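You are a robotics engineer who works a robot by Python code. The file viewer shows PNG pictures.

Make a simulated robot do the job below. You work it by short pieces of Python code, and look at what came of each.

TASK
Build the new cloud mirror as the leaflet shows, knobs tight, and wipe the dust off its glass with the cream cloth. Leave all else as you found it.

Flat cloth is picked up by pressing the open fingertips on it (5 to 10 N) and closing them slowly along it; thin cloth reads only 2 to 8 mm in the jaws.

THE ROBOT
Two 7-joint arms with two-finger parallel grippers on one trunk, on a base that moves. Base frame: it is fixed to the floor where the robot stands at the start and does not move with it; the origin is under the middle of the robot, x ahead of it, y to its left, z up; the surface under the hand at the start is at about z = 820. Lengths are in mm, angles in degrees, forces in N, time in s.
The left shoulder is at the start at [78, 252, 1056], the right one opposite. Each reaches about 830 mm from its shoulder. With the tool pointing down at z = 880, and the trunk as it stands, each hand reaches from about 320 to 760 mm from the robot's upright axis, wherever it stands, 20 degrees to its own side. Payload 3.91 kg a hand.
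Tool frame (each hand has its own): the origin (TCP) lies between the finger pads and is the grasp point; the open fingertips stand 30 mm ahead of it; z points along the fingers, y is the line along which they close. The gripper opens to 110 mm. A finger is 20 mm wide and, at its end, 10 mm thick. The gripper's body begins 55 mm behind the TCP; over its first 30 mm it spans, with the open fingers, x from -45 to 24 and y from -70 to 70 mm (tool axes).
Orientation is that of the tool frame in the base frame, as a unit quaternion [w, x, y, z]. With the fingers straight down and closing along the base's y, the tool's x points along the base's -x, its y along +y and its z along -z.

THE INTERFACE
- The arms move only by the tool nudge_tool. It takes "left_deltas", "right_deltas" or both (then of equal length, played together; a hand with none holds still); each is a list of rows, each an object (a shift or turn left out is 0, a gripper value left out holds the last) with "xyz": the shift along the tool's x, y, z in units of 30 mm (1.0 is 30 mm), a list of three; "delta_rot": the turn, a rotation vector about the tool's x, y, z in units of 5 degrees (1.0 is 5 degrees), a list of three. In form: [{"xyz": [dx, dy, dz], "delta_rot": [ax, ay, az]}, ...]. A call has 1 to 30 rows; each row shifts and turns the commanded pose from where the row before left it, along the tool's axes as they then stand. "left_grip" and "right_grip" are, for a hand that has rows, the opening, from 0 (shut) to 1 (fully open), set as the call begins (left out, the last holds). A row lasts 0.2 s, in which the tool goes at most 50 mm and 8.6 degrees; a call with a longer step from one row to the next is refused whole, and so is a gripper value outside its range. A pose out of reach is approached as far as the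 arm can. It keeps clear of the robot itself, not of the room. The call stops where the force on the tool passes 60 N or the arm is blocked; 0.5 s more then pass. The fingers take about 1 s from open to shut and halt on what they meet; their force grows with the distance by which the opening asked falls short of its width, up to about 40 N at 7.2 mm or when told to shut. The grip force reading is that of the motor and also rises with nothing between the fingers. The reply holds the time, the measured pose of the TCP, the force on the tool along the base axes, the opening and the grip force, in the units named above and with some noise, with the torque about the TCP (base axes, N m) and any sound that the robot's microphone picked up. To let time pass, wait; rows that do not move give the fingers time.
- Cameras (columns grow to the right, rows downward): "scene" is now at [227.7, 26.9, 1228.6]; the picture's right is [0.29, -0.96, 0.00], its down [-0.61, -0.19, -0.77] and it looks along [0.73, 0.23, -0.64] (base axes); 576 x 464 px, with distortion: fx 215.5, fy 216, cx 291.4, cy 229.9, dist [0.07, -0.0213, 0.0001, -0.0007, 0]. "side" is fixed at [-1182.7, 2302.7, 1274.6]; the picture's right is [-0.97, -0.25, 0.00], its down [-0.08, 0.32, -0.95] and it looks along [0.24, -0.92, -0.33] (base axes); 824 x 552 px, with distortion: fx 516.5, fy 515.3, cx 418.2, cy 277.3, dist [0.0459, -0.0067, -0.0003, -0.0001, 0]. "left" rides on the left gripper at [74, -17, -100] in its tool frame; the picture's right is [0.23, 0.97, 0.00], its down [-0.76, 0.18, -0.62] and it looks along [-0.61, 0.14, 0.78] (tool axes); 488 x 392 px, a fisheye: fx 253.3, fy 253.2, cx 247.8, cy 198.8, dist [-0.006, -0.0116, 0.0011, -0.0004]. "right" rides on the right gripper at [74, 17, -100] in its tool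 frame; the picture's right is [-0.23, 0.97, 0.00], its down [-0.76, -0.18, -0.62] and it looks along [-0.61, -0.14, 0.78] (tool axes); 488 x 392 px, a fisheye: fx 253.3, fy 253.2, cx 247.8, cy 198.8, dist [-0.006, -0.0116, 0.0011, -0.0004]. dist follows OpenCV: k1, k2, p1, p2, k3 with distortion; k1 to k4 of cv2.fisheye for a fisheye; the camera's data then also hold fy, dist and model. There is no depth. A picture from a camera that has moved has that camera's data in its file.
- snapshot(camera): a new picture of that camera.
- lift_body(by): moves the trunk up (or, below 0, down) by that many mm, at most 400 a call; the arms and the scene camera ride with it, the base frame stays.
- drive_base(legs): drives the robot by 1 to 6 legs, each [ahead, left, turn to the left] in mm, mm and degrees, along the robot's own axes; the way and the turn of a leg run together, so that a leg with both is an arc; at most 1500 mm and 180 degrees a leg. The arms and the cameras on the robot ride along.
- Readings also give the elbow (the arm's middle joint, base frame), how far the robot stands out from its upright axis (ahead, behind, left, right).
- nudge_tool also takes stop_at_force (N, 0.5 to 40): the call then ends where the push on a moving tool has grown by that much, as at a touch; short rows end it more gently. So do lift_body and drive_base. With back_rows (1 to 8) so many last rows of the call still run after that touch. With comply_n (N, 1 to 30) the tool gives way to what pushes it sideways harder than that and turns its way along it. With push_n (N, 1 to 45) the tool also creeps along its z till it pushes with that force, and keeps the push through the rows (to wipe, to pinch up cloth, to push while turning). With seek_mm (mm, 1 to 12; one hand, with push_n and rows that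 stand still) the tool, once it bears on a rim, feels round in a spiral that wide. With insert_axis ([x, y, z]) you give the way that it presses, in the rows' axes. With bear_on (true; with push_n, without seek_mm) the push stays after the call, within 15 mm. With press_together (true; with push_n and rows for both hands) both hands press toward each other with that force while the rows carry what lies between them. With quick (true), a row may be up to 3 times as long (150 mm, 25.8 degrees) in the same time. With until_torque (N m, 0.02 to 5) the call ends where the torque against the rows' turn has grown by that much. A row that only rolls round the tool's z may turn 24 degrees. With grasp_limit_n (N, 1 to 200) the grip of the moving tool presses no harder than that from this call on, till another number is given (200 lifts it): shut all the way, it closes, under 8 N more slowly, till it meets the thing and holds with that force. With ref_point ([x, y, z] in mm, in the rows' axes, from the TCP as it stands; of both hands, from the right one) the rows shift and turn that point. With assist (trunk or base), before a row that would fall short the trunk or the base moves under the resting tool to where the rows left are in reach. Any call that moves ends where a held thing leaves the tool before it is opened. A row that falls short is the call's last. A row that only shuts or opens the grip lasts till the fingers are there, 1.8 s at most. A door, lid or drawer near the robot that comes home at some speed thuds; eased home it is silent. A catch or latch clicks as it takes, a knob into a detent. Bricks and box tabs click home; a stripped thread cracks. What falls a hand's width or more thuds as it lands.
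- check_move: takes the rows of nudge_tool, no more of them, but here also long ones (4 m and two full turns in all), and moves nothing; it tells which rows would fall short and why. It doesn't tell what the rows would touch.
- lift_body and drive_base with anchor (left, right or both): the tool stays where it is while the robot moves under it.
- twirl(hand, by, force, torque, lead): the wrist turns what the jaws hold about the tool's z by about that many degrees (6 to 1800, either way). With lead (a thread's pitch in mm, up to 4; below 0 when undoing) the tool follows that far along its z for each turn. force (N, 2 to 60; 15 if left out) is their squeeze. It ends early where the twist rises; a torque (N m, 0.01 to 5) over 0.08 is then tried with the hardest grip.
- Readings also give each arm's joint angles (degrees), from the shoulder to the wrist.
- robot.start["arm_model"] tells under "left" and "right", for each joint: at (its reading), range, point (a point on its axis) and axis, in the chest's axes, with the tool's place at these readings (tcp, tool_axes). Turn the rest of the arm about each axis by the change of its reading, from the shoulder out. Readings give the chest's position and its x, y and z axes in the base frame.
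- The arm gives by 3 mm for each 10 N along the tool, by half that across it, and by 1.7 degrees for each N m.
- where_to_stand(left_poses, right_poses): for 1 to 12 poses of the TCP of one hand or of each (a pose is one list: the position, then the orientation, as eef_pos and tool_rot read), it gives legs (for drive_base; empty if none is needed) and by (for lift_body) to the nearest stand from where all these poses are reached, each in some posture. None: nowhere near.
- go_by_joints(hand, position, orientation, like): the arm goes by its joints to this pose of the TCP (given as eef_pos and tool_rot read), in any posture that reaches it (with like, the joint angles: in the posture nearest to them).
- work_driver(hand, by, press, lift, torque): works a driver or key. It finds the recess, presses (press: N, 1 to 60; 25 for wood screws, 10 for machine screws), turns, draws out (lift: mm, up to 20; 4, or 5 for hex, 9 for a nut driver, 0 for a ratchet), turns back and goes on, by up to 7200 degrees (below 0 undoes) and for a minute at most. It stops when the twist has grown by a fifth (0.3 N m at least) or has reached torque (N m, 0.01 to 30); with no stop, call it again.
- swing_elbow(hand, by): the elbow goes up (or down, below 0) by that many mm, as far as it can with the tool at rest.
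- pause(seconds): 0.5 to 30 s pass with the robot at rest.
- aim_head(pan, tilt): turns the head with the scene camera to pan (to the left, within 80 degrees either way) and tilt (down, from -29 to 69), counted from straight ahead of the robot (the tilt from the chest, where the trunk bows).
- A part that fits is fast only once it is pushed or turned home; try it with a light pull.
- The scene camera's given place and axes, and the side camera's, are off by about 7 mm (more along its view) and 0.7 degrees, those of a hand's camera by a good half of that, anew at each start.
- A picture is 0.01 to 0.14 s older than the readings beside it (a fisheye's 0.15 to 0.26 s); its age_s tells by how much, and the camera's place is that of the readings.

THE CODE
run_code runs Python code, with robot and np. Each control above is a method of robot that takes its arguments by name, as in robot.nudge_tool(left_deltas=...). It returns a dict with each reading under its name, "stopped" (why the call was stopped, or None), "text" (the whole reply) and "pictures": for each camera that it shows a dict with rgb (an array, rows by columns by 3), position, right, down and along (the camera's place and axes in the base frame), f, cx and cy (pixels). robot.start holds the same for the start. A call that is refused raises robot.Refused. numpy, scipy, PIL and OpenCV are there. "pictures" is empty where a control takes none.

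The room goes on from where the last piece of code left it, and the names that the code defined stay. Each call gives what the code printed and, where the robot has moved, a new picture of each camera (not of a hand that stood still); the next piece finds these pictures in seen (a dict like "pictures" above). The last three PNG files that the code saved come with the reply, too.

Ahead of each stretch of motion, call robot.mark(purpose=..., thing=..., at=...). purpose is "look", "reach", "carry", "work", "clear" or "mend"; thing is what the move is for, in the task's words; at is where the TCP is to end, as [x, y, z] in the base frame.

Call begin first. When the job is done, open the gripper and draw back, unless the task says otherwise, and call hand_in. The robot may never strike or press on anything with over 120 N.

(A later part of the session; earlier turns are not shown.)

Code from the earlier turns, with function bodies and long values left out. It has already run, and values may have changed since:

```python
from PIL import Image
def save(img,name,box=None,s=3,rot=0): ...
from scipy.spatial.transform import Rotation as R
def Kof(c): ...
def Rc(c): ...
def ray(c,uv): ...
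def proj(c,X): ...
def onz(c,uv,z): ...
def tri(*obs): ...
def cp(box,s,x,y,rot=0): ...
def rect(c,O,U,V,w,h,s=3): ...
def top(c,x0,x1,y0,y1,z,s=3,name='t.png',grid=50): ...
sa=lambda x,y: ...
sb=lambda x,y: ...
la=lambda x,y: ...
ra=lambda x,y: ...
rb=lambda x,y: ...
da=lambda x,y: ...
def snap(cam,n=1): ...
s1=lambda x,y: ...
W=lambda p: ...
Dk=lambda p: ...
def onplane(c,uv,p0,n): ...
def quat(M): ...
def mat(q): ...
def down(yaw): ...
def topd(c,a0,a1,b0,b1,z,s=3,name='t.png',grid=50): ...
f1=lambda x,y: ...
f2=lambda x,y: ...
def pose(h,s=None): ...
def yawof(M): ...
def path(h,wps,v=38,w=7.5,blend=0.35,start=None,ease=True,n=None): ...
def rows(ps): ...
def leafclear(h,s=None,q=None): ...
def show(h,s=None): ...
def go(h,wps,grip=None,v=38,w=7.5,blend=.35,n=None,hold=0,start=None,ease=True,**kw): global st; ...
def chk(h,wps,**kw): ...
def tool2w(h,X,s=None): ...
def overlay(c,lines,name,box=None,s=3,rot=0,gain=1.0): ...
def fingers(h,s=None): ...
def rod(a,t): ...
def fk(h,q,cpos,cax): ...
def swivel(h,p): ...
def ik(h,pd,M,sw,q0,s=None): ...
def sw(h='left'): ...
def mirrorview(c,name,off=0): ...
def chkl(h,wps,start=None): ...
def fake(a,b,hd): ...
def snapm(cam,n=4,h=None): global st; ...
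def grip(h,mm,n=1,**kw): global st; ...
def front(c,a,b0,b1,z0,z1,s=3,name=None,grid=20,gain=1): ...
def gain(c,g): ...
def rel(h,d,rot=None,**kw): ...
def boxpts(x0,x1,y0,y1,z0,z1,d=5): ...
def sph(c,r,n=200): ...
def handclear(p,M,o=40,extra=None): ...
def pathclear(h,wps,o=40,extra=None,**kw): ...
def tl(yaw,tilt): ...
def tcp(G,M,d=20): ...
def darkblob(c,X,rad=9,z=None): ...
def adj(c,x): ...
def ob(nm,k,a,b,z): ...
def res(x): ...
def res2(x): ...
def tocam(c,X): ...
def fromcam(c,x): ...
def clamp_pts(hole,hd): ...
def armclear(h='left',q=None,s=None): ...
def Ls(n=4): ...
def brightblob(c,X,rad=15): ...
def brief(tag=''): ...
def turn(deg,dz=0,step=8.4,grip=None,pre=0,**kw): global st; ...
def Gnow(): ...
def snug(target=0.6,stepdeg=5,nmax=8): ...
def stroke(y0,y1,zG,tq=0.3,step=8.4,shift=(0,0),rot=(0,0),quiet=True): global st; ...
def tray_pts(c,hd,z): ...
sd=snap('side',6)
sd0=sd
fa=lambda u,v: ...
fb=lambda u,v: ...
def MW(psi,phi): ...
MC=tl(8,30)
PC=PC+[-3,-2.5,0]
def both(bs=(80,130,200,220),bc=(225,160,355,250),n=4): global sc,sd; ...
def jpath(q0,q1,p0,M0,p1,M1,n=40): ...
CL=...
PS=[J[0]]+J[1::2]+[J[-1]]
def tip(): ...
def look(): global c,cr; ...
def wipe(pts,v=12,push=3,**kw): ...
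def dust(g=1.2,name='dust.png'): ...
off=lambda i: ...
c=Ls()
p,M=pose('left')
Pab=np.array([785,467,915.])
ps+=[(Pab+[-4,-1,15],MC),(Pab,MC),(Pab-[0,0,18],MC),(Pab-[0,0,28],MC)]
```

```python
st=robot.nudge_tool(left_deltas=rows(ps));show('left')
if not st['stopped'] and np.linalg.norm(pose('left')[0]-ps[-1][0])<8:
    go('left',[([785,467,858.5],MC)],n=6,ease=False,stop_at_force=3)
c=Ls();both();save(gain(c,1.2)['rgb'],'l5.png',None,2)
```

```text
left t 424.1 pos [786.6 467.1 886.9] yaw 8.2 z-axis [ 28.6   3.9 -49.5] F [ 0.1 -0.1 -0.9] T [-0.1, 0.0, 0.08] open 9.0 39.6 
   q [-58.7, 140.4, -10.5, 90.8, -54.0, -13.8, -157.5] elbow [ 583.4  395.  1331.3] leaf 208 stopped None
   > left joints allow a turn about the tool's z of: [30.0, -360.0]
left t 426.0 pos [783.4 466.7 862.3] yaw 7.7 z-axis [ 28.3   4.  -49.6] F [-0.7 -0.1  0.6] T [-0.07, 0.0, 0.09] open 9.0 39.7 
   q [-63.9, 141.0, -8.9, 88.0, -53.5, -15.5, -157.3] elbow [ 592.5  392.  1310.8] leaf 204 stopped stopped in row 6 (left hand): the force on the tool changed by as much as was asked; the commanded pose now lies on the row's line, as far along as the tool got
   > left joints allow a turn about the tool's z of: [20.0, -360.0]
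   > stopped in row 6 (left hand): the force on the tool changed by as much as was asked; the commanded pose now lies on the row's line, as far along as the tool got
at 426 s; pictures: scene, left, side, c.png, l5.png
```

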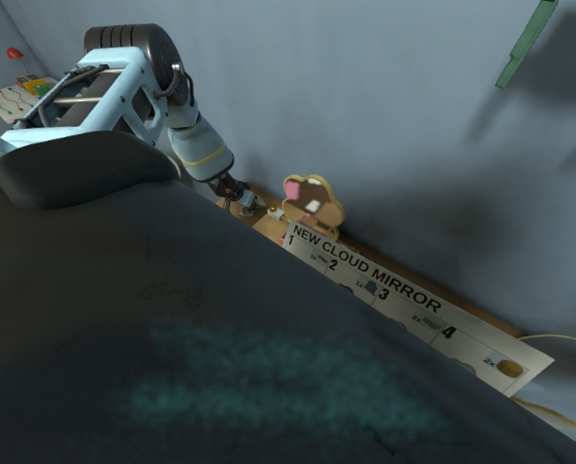

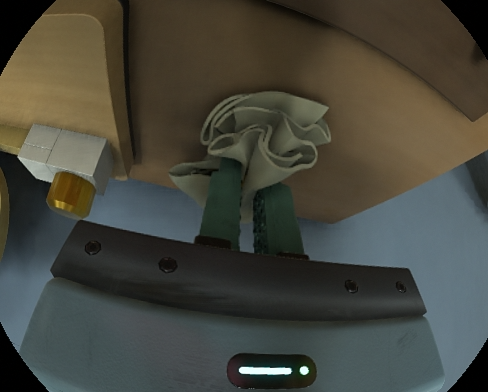

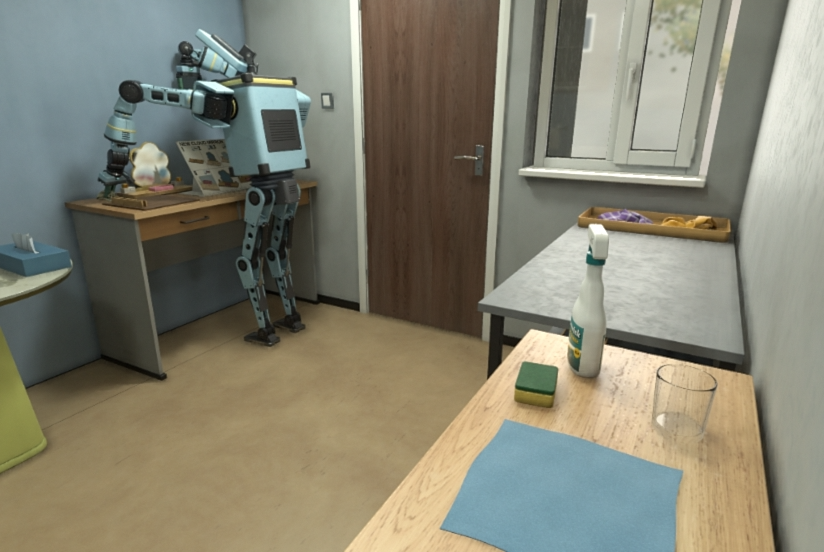

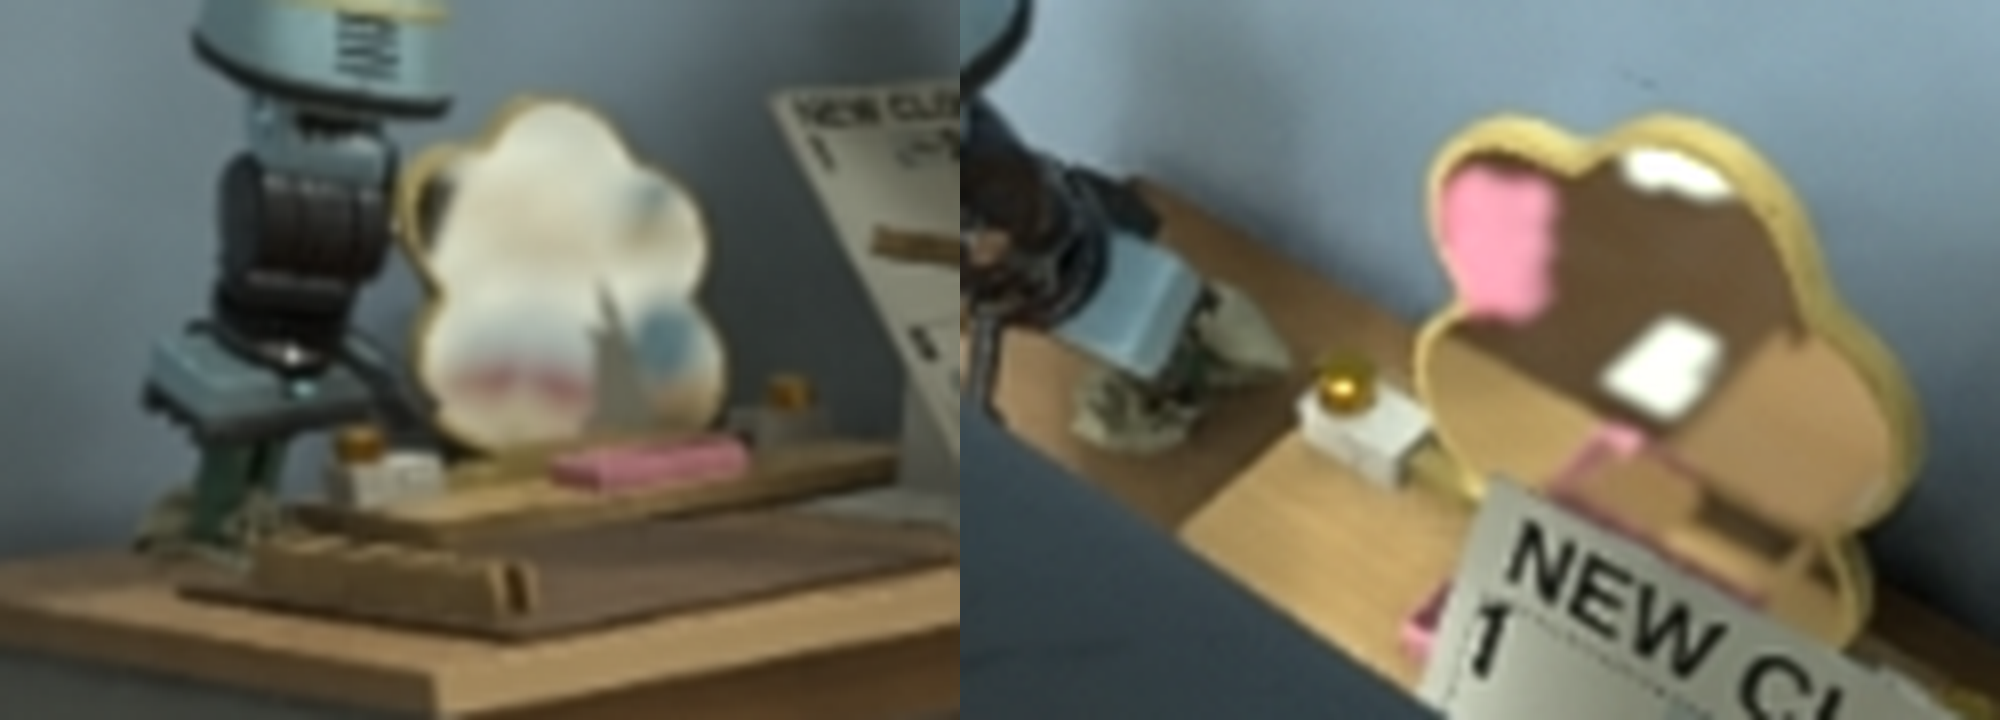

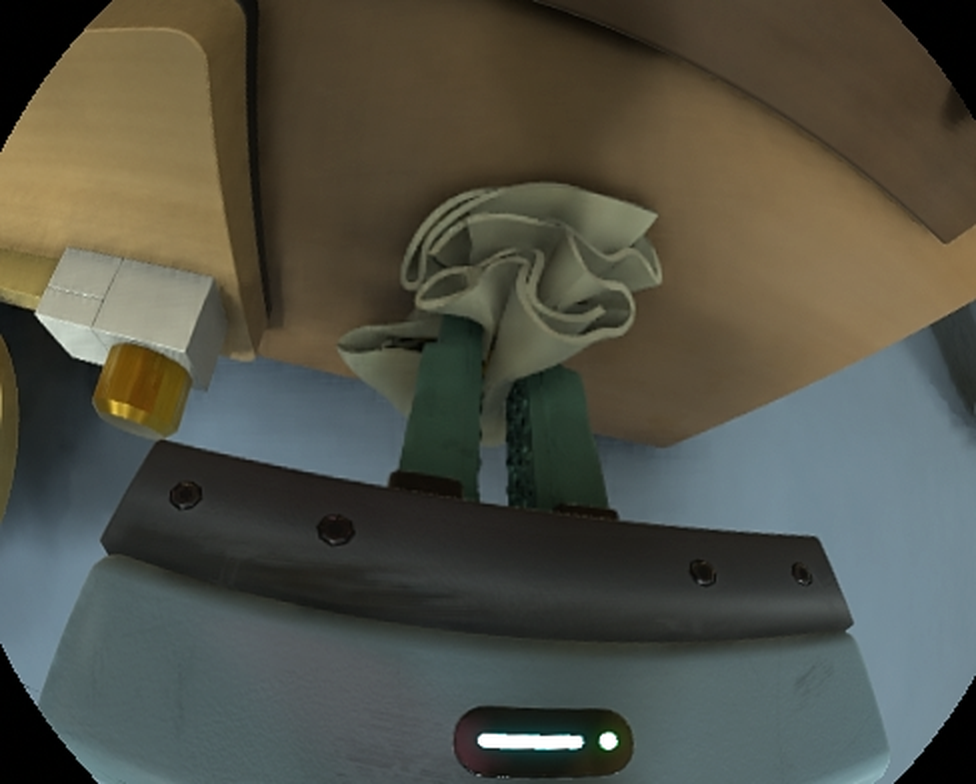

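```python
p,M=pose('left')
wps=[(p+[-12,0,45],M),([725,455,985],M)]
chkl('left',wps)
robot.mark(purpose='clear',thing='cream cloth',at=list(W(wps[-1][0])))
grip('left',100,1,grasp_limit_n=200)
c=Ls();save(gain(c,1.2)['rgb'],'l6.png',None,2)
go('left',wps)
c=Ls();both();save(gain(c,1.2)['rgb'],'l7.png',None,2)
```

```text
every row is in reach
left t 427.3 pos [783.1 466.5 862.3] yaw 7.8 z-axis [ 28.3   4.  -49.7] F [0.1 0.3 0.1] T [-0.01, -0.02, -0.03] open 99.6 0.1 
   q [-63.9, 140.9, -8.8, 88.0, -53.5, -15.5, -157.3] elbow [ 592.5  392.  1310.8] leaf 204 stopped None
   > left joints allow a turn about the tool's z of: [20.0, -360.0]
left t 428.8 pos [727.2 456.8 984. ] yaw 7.8 z-axis [ 28.3   4.  -49.7] F [ 0.1 -0.5 -0.5] T [0.01, 0.0, 0.04] open 99.6 0.0 
   q [-34.8, 144.6, -27.2, 111.7, -55.1, -15.8, -159.4] elbow [ 537.   384.6 1435.3] leaf 225 stopped None
   > left joints allow a turn about the tool's z of: [20.0, -360.0]
at 429 s; pictures: scene, left, side, l6.png, c.png, l7.png
```

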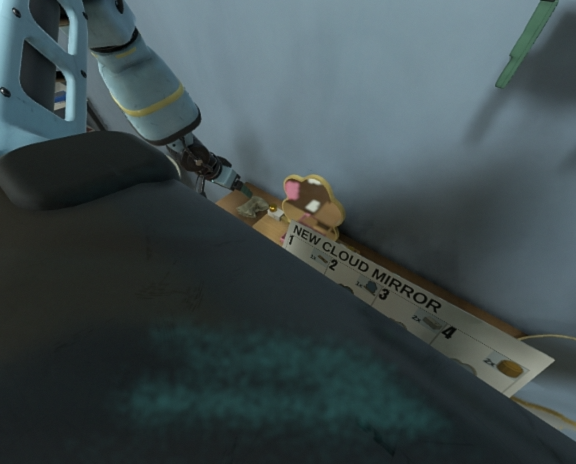

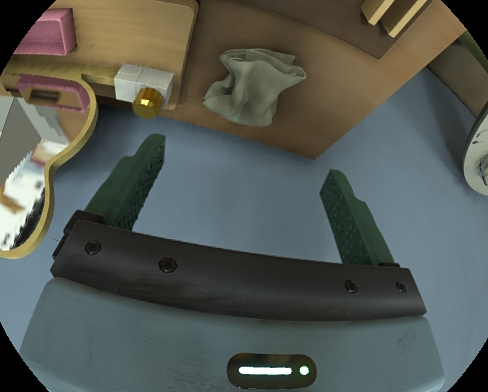

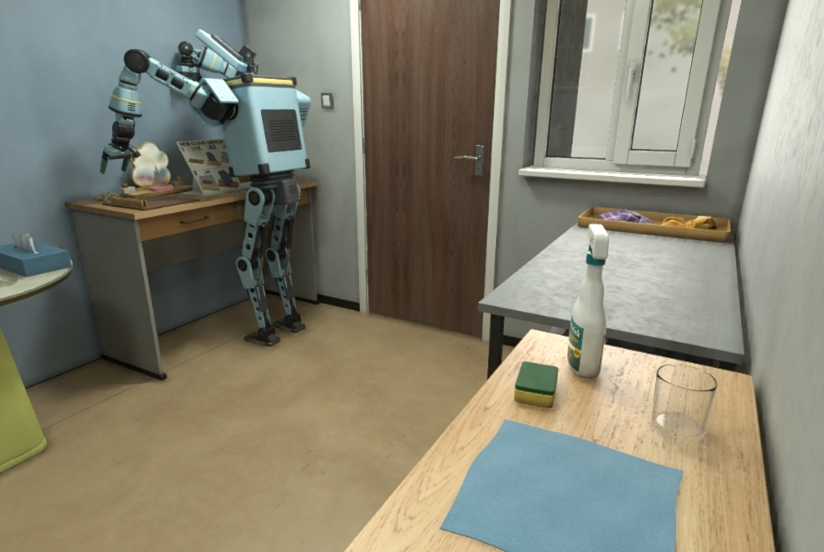

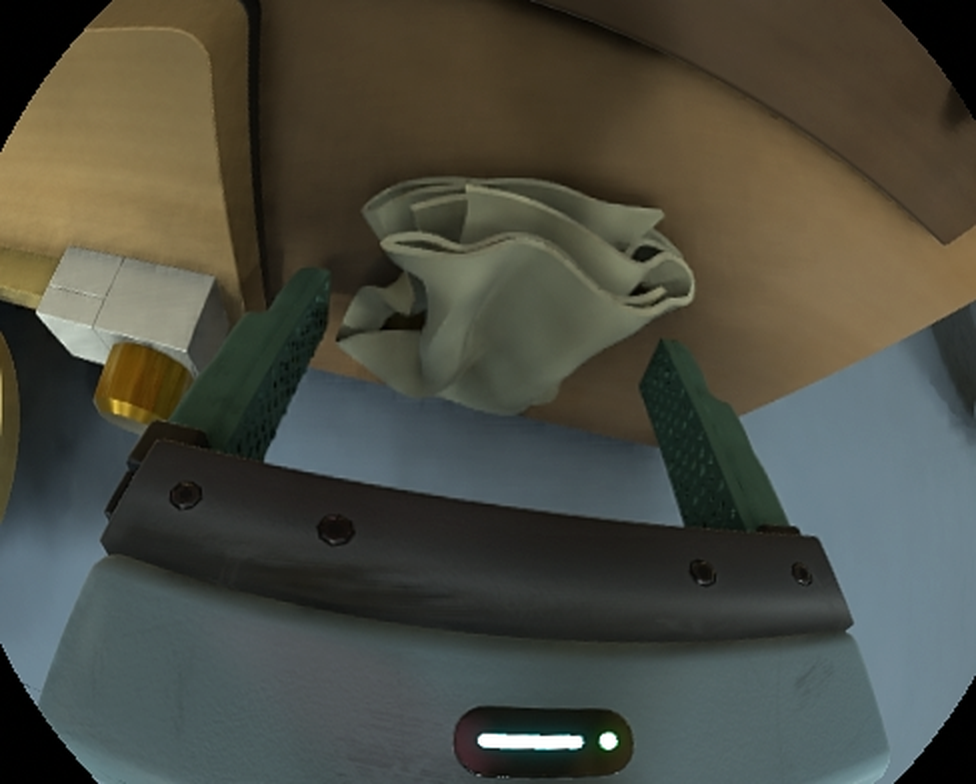

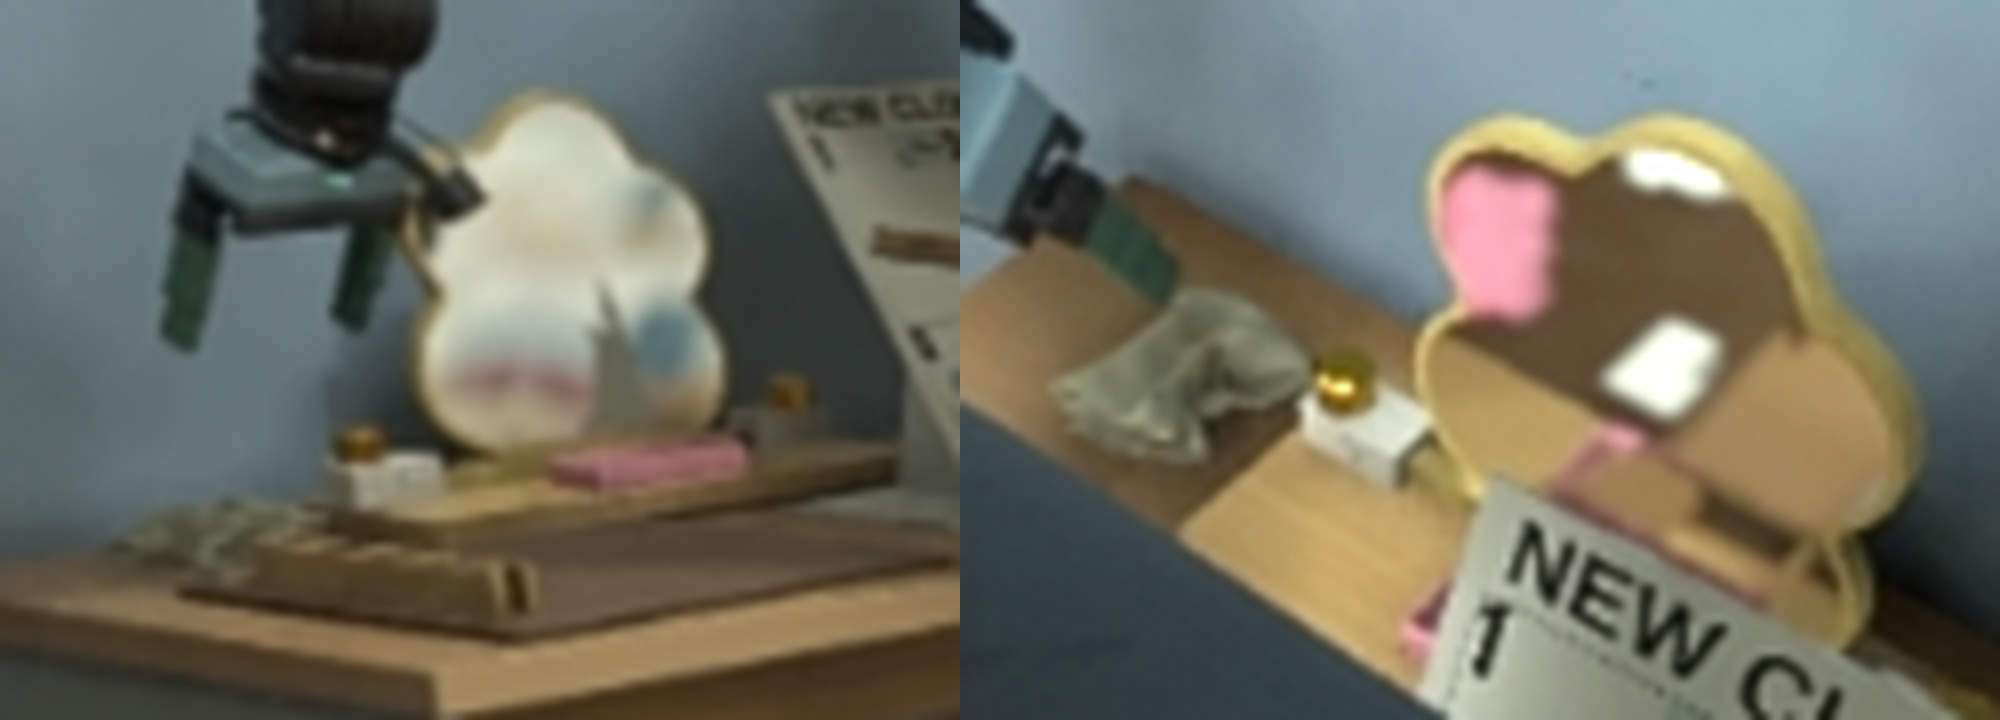

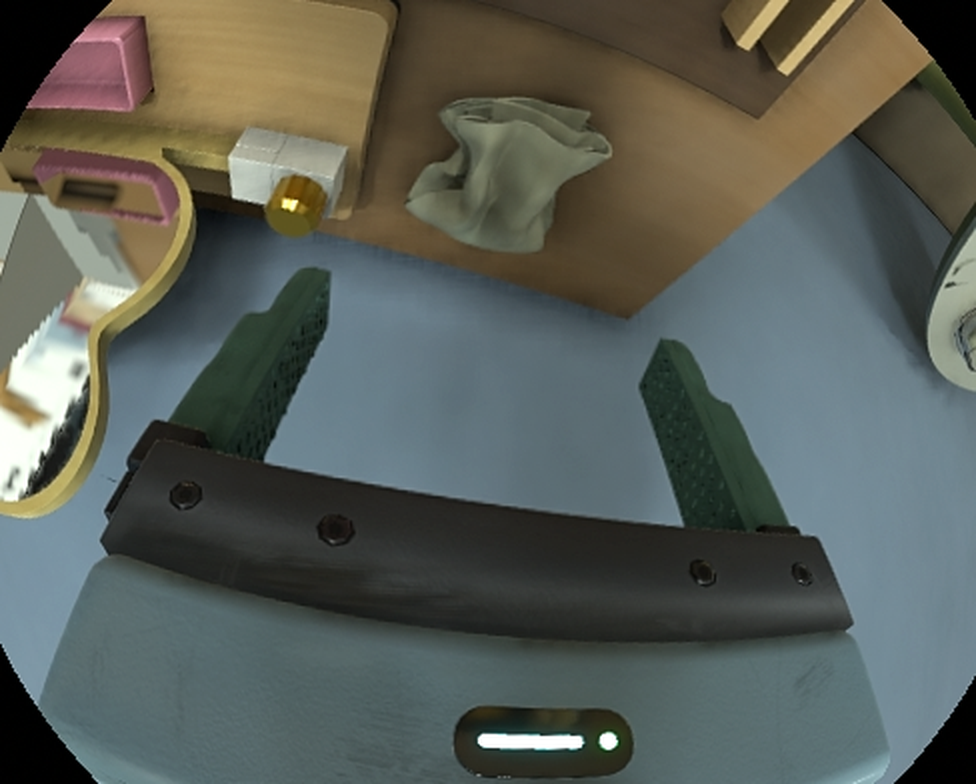

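```python
topd(gain(c,1.5),690,900,340,540,834,4.5,'t8.png',20)
s0=robot.start['pictures']['side']['rgb']
A=[np.array(Image.fromarray(x).crop((90,125,250,215)).resize((960,540),Image.LANCZOS)) for x in (s0,sd0['rgb'],sd['rgb'])]
A.append(np.clip(np.abs(A[1].astype(int)-A[2])*3,0,255).astype(np.uint8))
Image.fromarray(np.vstack([np.hstack(A[:2]),np.hstack(A[2:])])).save('cmp.png')
cr=snap('right',4);topd(gain(cr,1.6),660,920,-300,480,830,2,'t9.png',50);
```

```text
at 429 s; pictures: t8.png, cmp.png, t9.png
```

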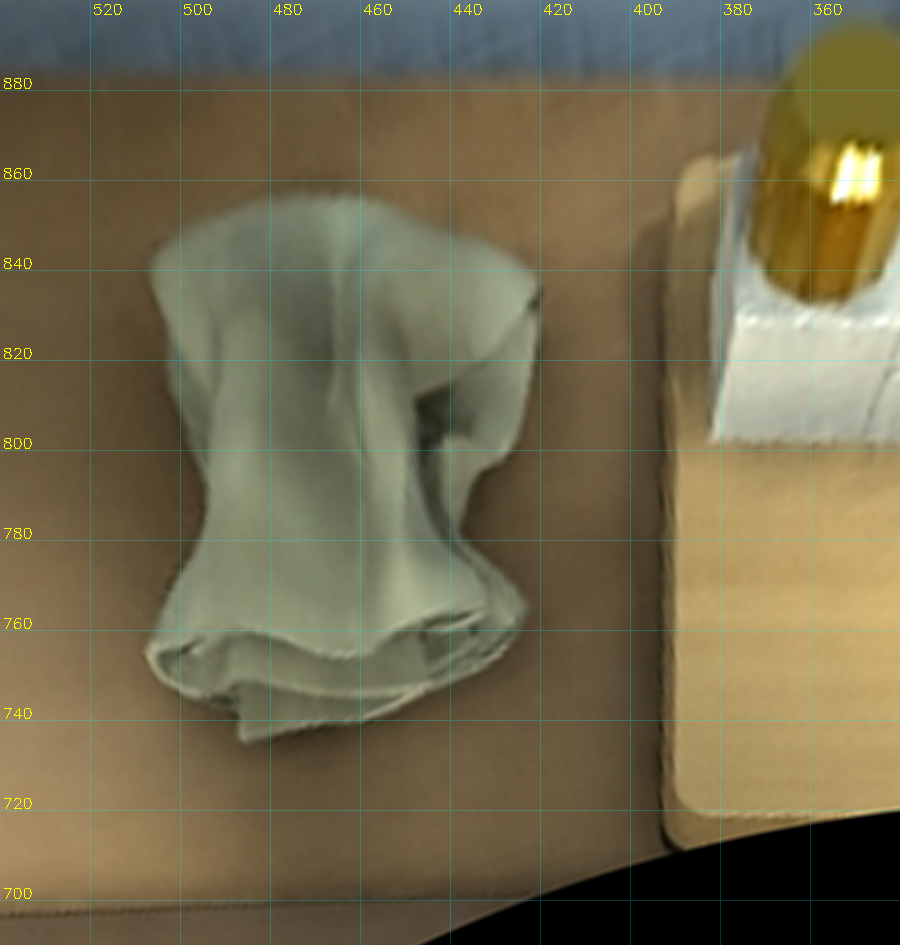

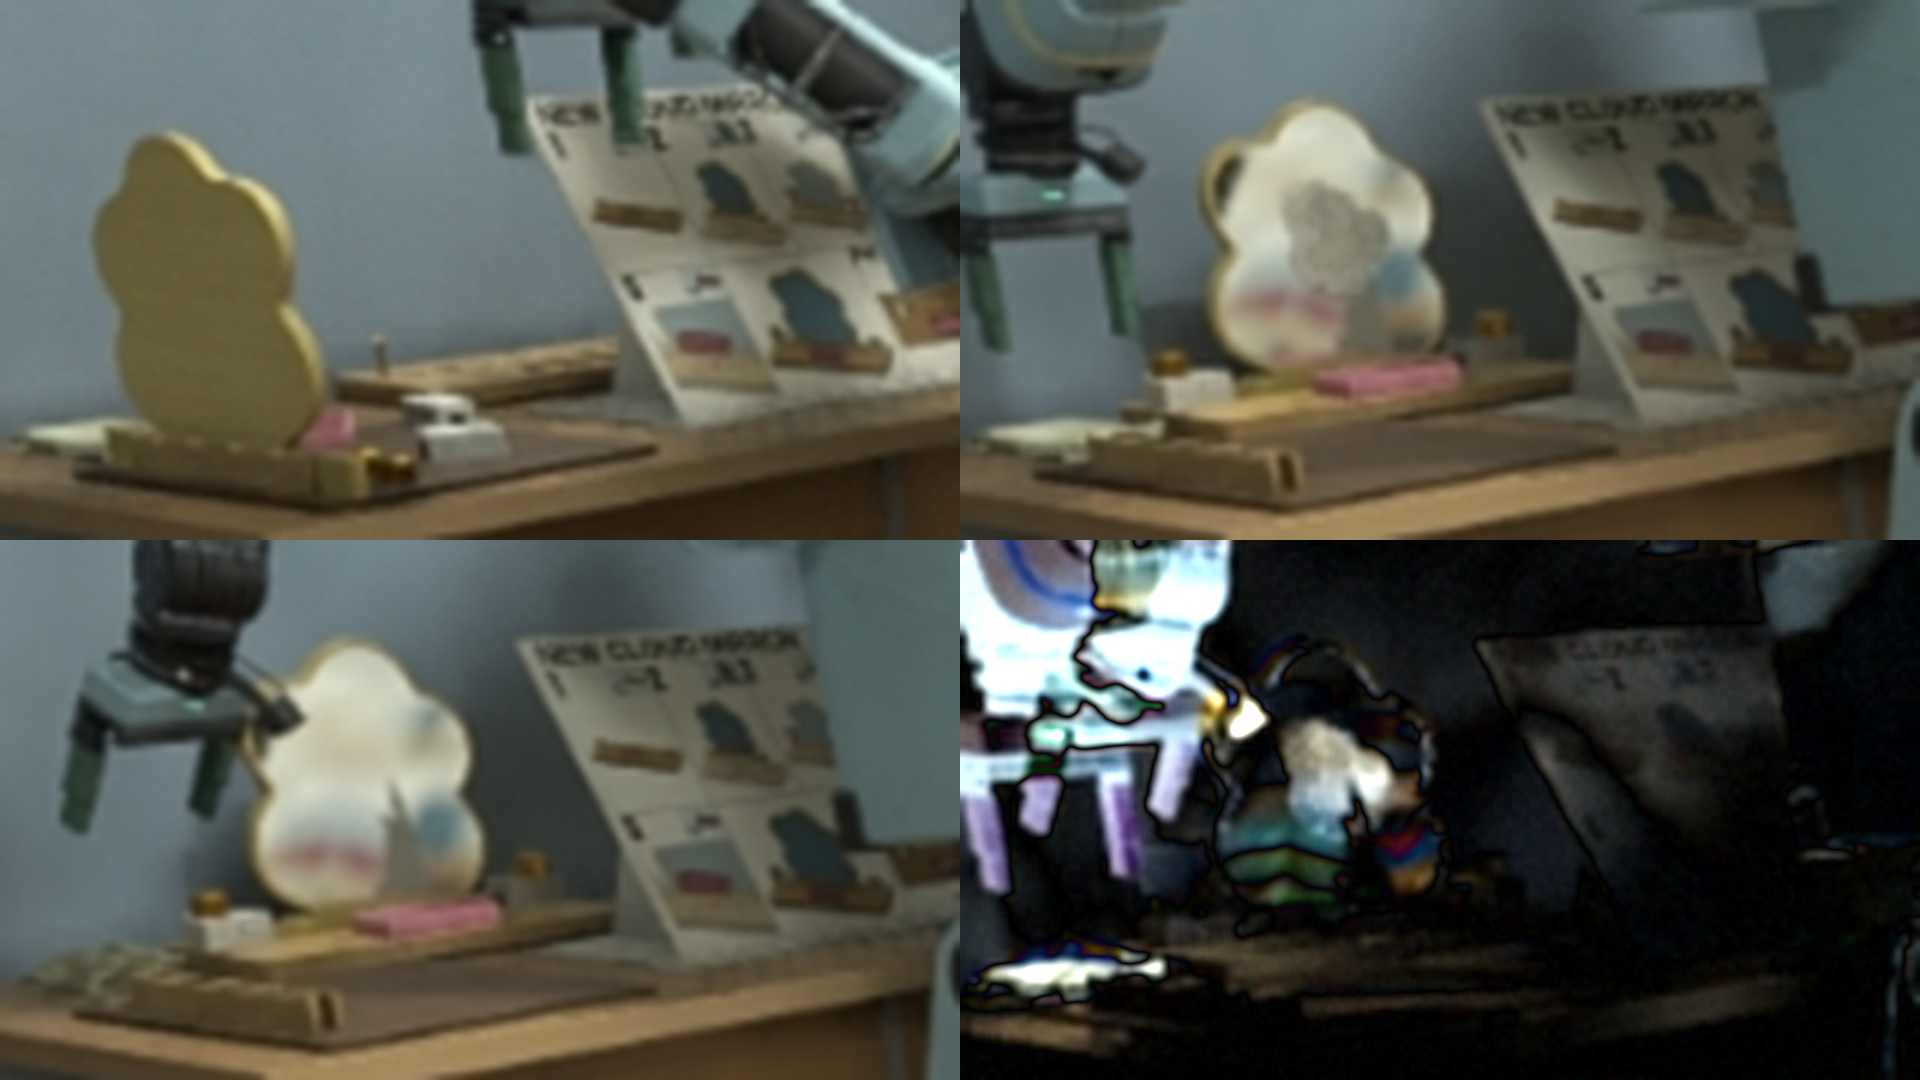

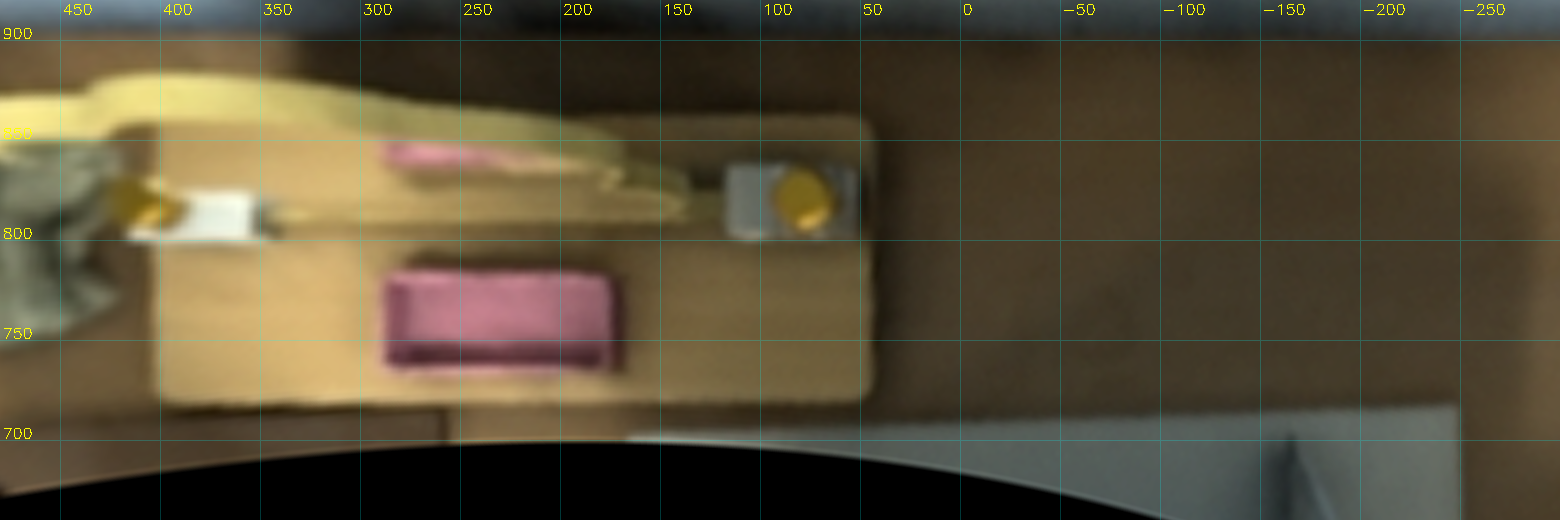

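```python
MS=tl(90,-24)
S0=tcp([780,406,828.5],MS,30);S1=S0+[29,-178,0]
wps=[(S0+[0,14,75],MS),(S0+[0,1,22],MS)]
pathclear('left',wps+[(S0,MS)],o=80)
print(handclear(S1,MS,80).round())
chkl('left',wps+[(S0,MS),((S0+S1)/2,MS),(S1,MS)])
q=np.array(st['left_joint angles']);print(sw())
for P in (S0,S1):
  for s_ in (sw(),sw()-25):
    q_,ok,m=ik('left',P,MS,s_,q);print(q_.round(),ok,round(m),armclear('left',q_),Dk(fk('left',q_,st['chest position'],st['chest axes'])[0][[3,5]]).round().tolist())
```

```text
rows 16 
 mirror [101, 99, 95, 91, 86, 82, 79, 77, 76, 76, 78, 72, 70, 72, 61, 45, 44] 
 leaflet 189 wall 63 lowest 824
[  0. 143.  34. 824.]
left hand would fall short: row 2, 3, 4, 5 (row 2: joint 1 at its end (1 is at the shoulder); short by 28.0 mm and 0.0 degrees; another posture of the arm reaches the last pose; with assist the robot looks for a place from which the rows are in reach)
4
[ -77.  142.    0.   58.   19.   53. -141.] True -11 (116, 217) [[605.0, 381.0, 1256.0], [780.0, 496.0, 1029.0]]
[ -79.  154.  -21.   58. -132.  -60.   27.] True -13 (105, 176) [[634.0, 334.0, 1249.0], [780.0, 495.0, 1029.0]]
[ -71.  161.   -0.   76.   33.   38. -136.] True -14 (-17, 109) [[654.0, 284.0, 1294.0], [809.0, 318.0, 1029.0]]
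[ -73.  176.  -20.   76.   63.   49. -152.] True -29 (-24, 87) [[670.0, 212.0, 1284.0], [809.0, 318.0, 1029.0]]
at 429 s; pictures: scene, side
```

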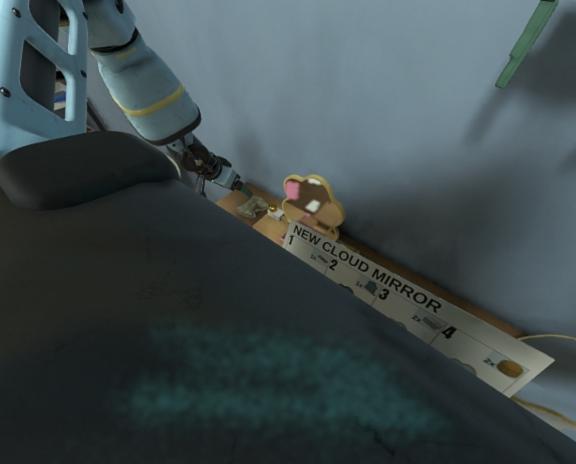

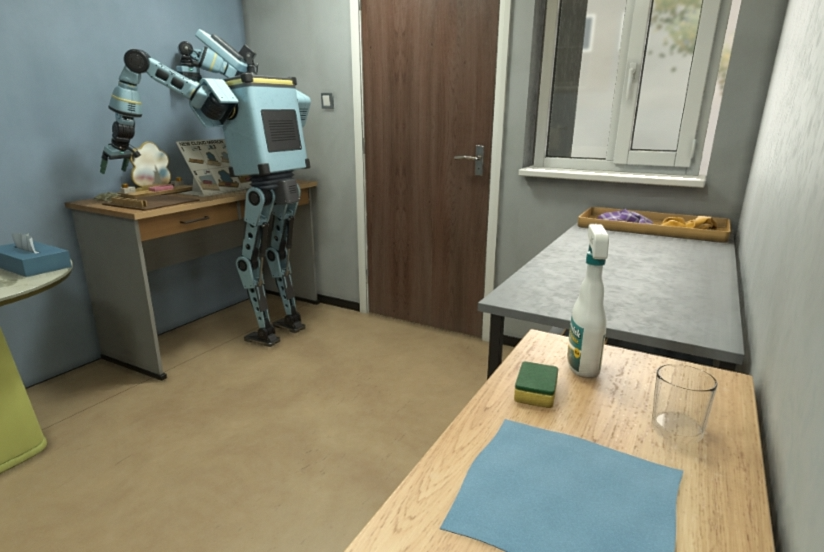

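```python
q0=np.array(st['left_joint angles'])
for H in ([735,445,960],[750,440,930],[770,432,925]):
  for s_ in (74,85):
    q1,ok,m=ik('left',np.array(H,float),MS,s_,np.array([85,65,-100,80,-80,45,-90.]));print(H,s_,q1.round(),ok,round(m))
    out=[]
    for t in np.linspace(0,1,11):
        q=q0+(q1-q0)*t;P,N=fk('left',q,st['chest position'],st['chest axes']);P=Dk(P)
        out.append(np.r_[P[7],handclear(P[7],N,100),armclear('left',q)])
    print(np.array(out).T.round().astype(int))
```

```text
[735, 445, 960] 74 [  91.   76. -105.   77.  -61.   71.  -98.] True 42
[[ 726  703  667  630  605  596  605  629  662  699  735]
 [ 456  531  585  616  624  612  584  547  508  473  445]
 [ 984 1023 1038 1029 1003  969  938  918  914  928  960]
 [  92  170  236  284  308  301  275  233  183  134   99]
 [ 214  276  313  336  344  339  323  301  276  253  238]
 [ 147  154  178  208  230  238  229  206  174  139  106]
 [ 953  990  999  985  954  919  889  871  871  891  929]
 [ 220  282  333  368  385  383  362  328  285  241  208]
 [ 227  291  341  376  394  397  387  366  339  312  291]]
[735, 445, 960] 85 [ 64.  76. -69.  77. -70.  78. -95.] True 37
[[ 726  713  692  669  651  642  644  657  678  705  735]
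 [ 456  511  553  581  594  592  577  551  518  482  445]
 [ 984 1011 1024 1023 1009  989  967  950  941  944  960]
 [  92  147  195  232  255  263  249  221  184  141   99]
 [ 214  260  286  304  314  315  308  295  276  256  238]
 [ 147  146  157  172  186  193  191  178  158  133  106]
 [ 953  977  986  979  962  940  919  903  898  906  929]
 [ 220  264  302  330  345  348  338  315  283  245  206]
 [ 227  275  315  345  364  372  369  357  338  314  290]]
[750, 440, 930] 74 [  82.   72.  -97.   71.  -62.   70. -100.] True 45
[[ 726  706  672  638  613  604  613  637  671  710  750]
 [ 456  530  585  618  628  618  592  555  514  474  440]
 [ 984 1018 1031 1020  993  958  924  900  892  902  930]
 [  92  168  234  281  306  296  271  232  182  129   86]
 [ 214  275  312  336  345  342  327  305  281  259  240]
 [ 147  152  174  201  222  230  221  199  166  128   91]
 [ 953  985  992  976  944  908  875  854  850  865  899]
 [ 220  278  327  361  377  375  355  320  274  226  185]
 [ 227  289  338  372  391  395  385  364  337  307  282]]
[750, 440, 930] 85 [ 63.  71. -70.  71. -71.  76. -97.] True 39
[[ 726  714  692  669  651  642  645  660  685  716  750]
 [ 456  514  560  591  605  603  586  558  522  481  440]
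 [ 984 1010 1021 1017  999  974  948  926  914  914  930]
 [  92  150  201  241  266  268  250  219  178  131   86]
 [ 214  263  292  312  323  324  316  301  282  260  240]
 [ 147  146  157  172  186  193  189  175  151  122   91]
 [ 953  976  983  973  952  925  900  879  871  877  899]
 [ 220  265  303  331  346  348  335  309  272  228  183]
 [ 227  277  319  349  368  375  371  357  335  309  280]]
[770, 432, 925] 74 [  82.   68.  -98.   67.  -61.   70. -100.] True 45
[[ 726  706  672  637  613  606  618  646  684  727  770]
 [ 456  533  590  624  634  622  593  554  510  468  432]
 [ 984 1018 1029 1016  985  947  911  887  880  893  925]
 [  92  171  238  287  306  295  267  224  171  114   72]
 [ 214  277  316  340  350  345  329  306  282  260  242]
 [ 147  151  173  201  222  228  216  190  153  112   71]
 [ 953  985  990  971  936  897  862  841  838  856  894]
 [ 220  279  329  362  377  373  349  311  262  210  168]
 [ 227  291  341  375  393  396  384  361  332  300  273]]
[770, 432, 925] 85 [ 67.  67. -74.  67. -71.  76. -98.] True 39
[[ 726  713  690  665  646  639  646  666  696  732  770]
 [ 456  520  569  602  616  612  592  560  520  476  432]
 [ 984 1012 1022 1015  994  965  935  911  900  904  925]
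 [  92  155  211  253  279  273  251  215  169  117   72]
 [ 214  267  299  321  332  332  322  305  284  262  242]
 [ 147  145  158  175  190  195  188  169  141  106   71]
 [ 953  978  984  971  946  915  886  864  857  867  894]
 [ 220  268  309  338  353  352  335  304  261  213  167]
 [ 227  281  325  357  375  381  374  357  332  302  271]]
at 429 s; pictures: none, as the robot has not moved
```

```python
H=np.array([735,445,962.])
qq=R.from_matrix(MS).as_quat();qq=[float(qq[3]),*map(float,qq[:3])]
robot.mark(purpose='reach',thing='cloud mirror base',at=list(W(S0)))
st=robot.go_by_joints(hand='left',position=[float(x) for x in W(H)],orientation=qq,like=[64,76,-69,77,-70,78,-95]);show('left')
wps=[(S0+[0,4,55],MS),(S0+[0,0,22],MS)]
pathclear('left',wps+[(S0,MS)],o=80)
chkl('left',wps+[(S0,MS),((S0+S1)/2,MS),(S1,MS)])
```

```text
left t 433.1 pos [734.1 445.4 963.1] yaw 90.0 z-axis [  0.  -23.5 -52.3] F [ 0.5 -0.2  0.8] T [0.0, -0.01, 0.0] open 99.6 0.1 
   q [61.9, 75.8, -66.1, 77.2, -71.1, 78.5, -94.9] elbow [ 435.3  492.8 1206.1] leaf 278 stopped None
rows 5 
 mirror [101, 94, 73, 53, 44, 44] 
 leaflet 237 wall 63 lowest 824
every row is in reach
at 433 s; pictures: scene, left, side
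```

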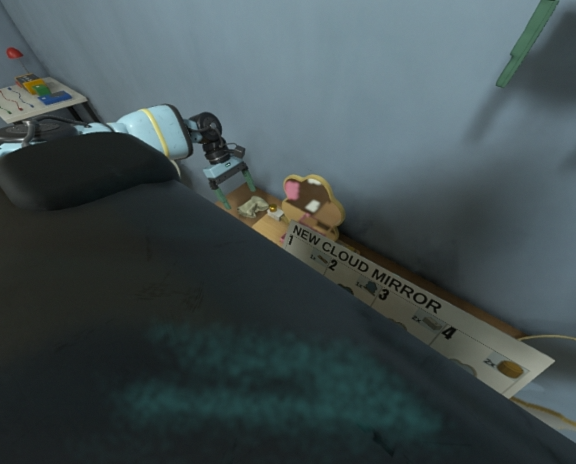

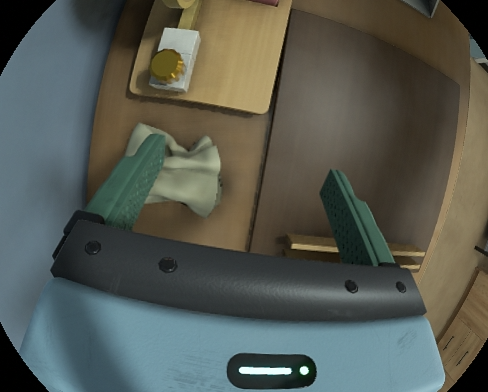

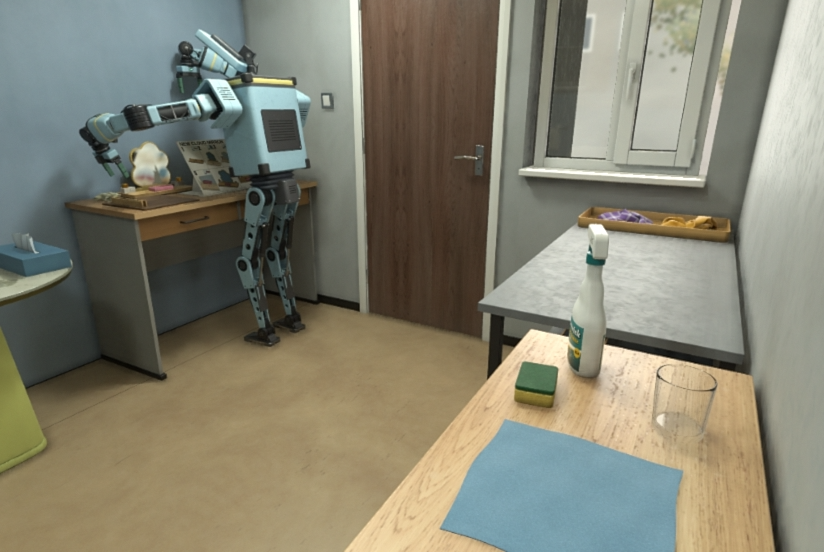

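```python
c=Ls();topd(gain(c,1.3),690,900,340,520,838,4,'u1.png',20)
go('left',wps,grip=80)
c=Ls();print(c['tcp'],tip());save(gain(c,1.3)['rgb'],'u2.png',None,2);topd(gain(c,1.3),690,900,340,520,838,4,'u3.png',20);
```

```text
left t 434.2 pos [780.1 418.8 877.1] yaw 90.0 z-axis [  0.  -23.5 -52.3] F [-0.6 -0.2 -0.6] T [-0.01, -0.01, -0.02] open 79.3 0.0 
   q [59.3, 61.4, -67.4, 61.2, -74.7, 73.9, -99.6] elbow [ 492.3  455.8 1151.6] leaf 251 stopped None
   > left joints allow a turn about the tool's z of: [70.0, -270.0]
[779.9 419.8 876.7] [780.1 406.5 849.7]
at 434 s; pictures: scene, left, side, u1.png, u2.png, u3.png
```

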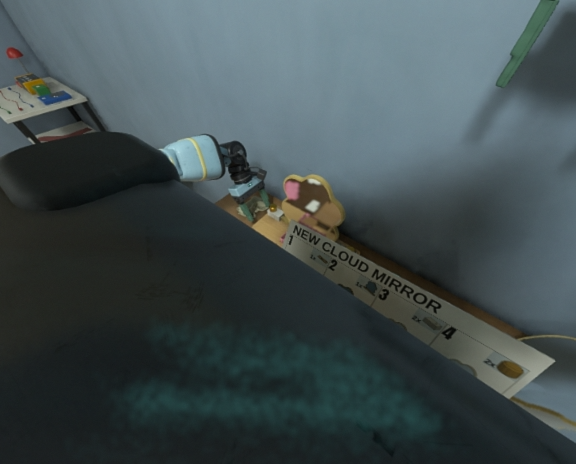

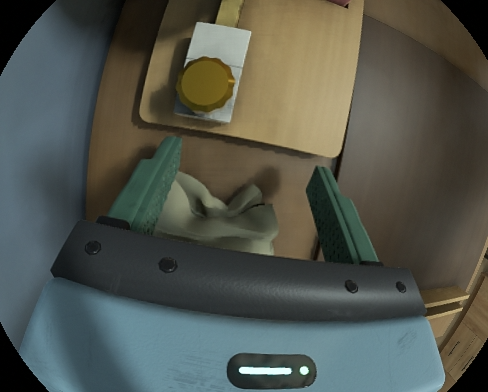

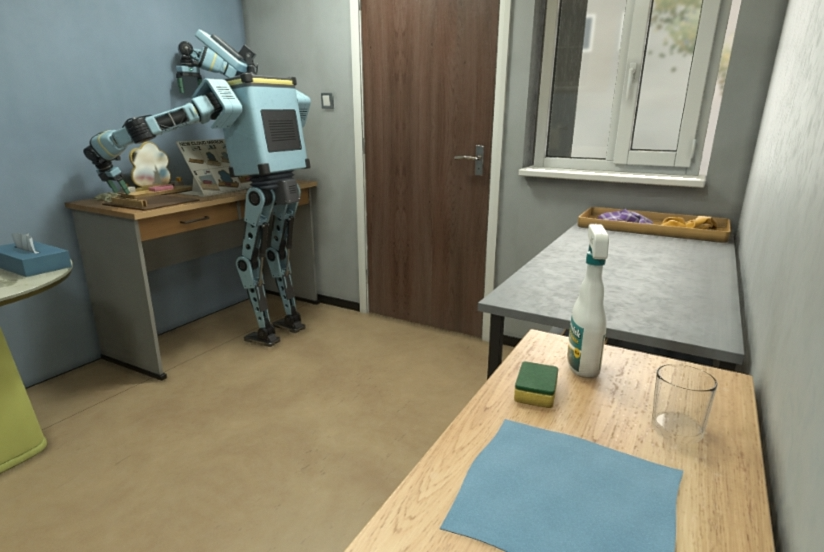

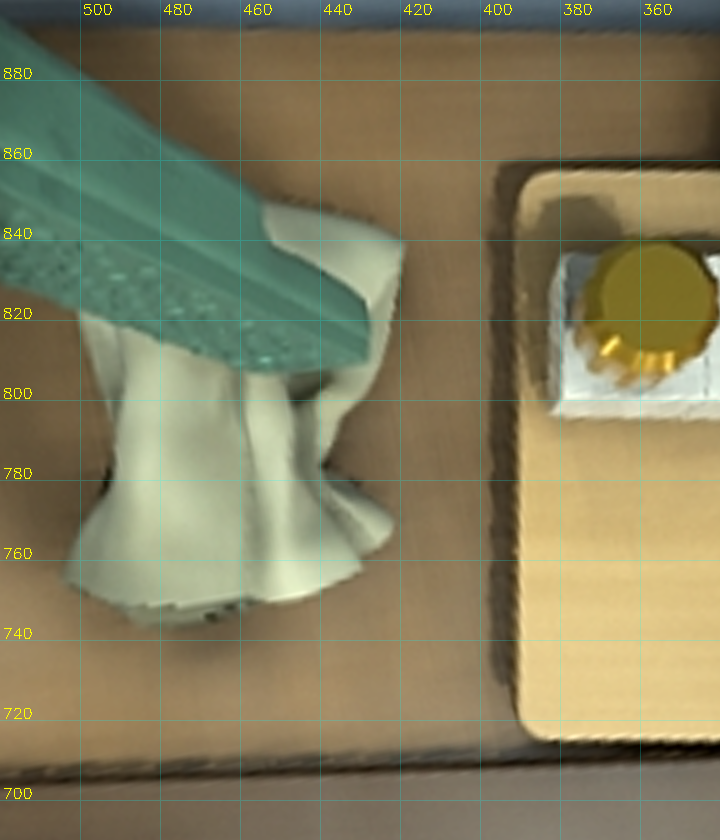

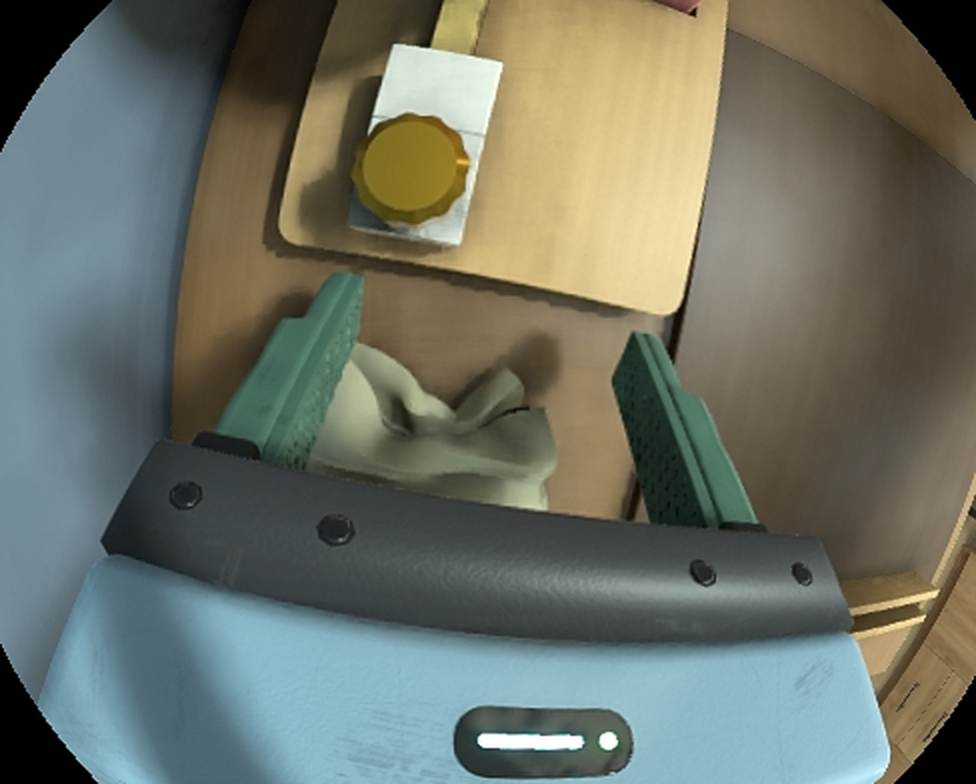

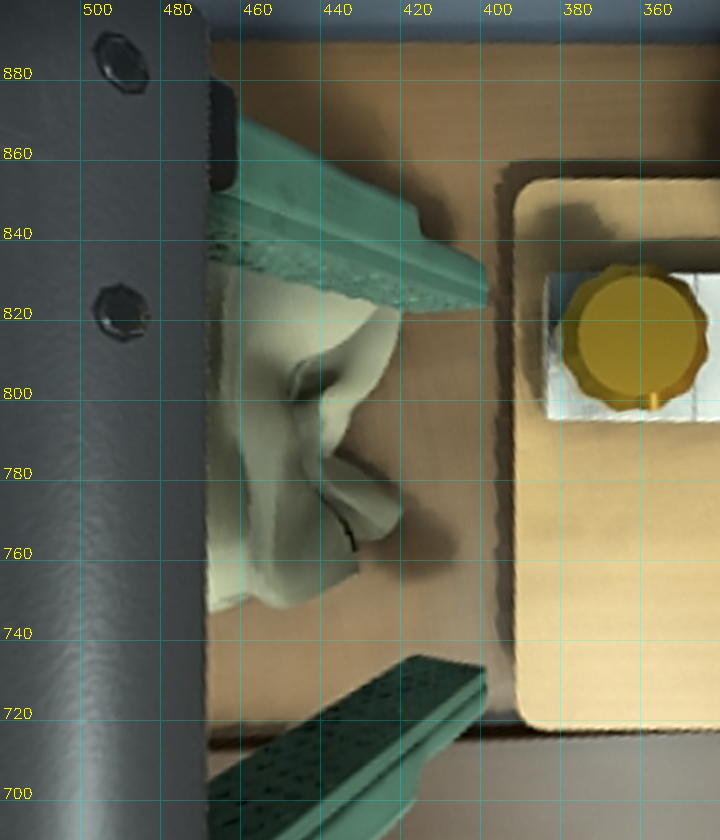

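```python
go('left',[(S0+[0,-3.5,0],MS)],stop_at_force=5)
if not st['stopped']:
    robot.mark(purpose='work',thing='cloud mirror base',at=list(W(S1)))
    go('left',[(S0+[10,-66,0],MS)],v=8)
    print(tip())
c=Ls();save(gain(c,1.3)['rgb'],'u4.png',None,2)
cr=snap('right',4);topd(gain(cr,1.6),660,920,-300,480,836,2,'u5.png',50);
```

```text
left t 435.5 pos [780.2 415.4 855.3] yaw 89.9 z-axis [ -0.1 -23.1 -52.4] F [ 0.6 -0.3  0.2] T [-0.0, -0.03, -0.01] open 79.3 0.1 
   q [58.0, 59.4, -67.7, 59.1, -75.3, 72.1, -100.6] elbow [ 497.9  452.6 1140.8] leaf 244 stopped None
   > left joints allow a turn about the tool's z of: [70.0, -270.0]
left t 437.6 pos [789.3 360.8 856.4] yaw 90.4 z-axis [  0.1 -22.1 -52.9] F [-0.1 14.6 -1. ] T [0.38, -0.02, -0.03] open 79.3 0.0 
   q [58.4, 58.5, -69.0, 68.6, -79.9, 68.7, -89.2] elbow [ 500.2  446.9 1142.7] leaf 210 stopped None
   > left joints allow a turn about the tool's z of: [80.0, -260.0]
[789.3 349.2 828.7]
at 438 s; pictures: scene, left, side, u4.png, u5.png
```

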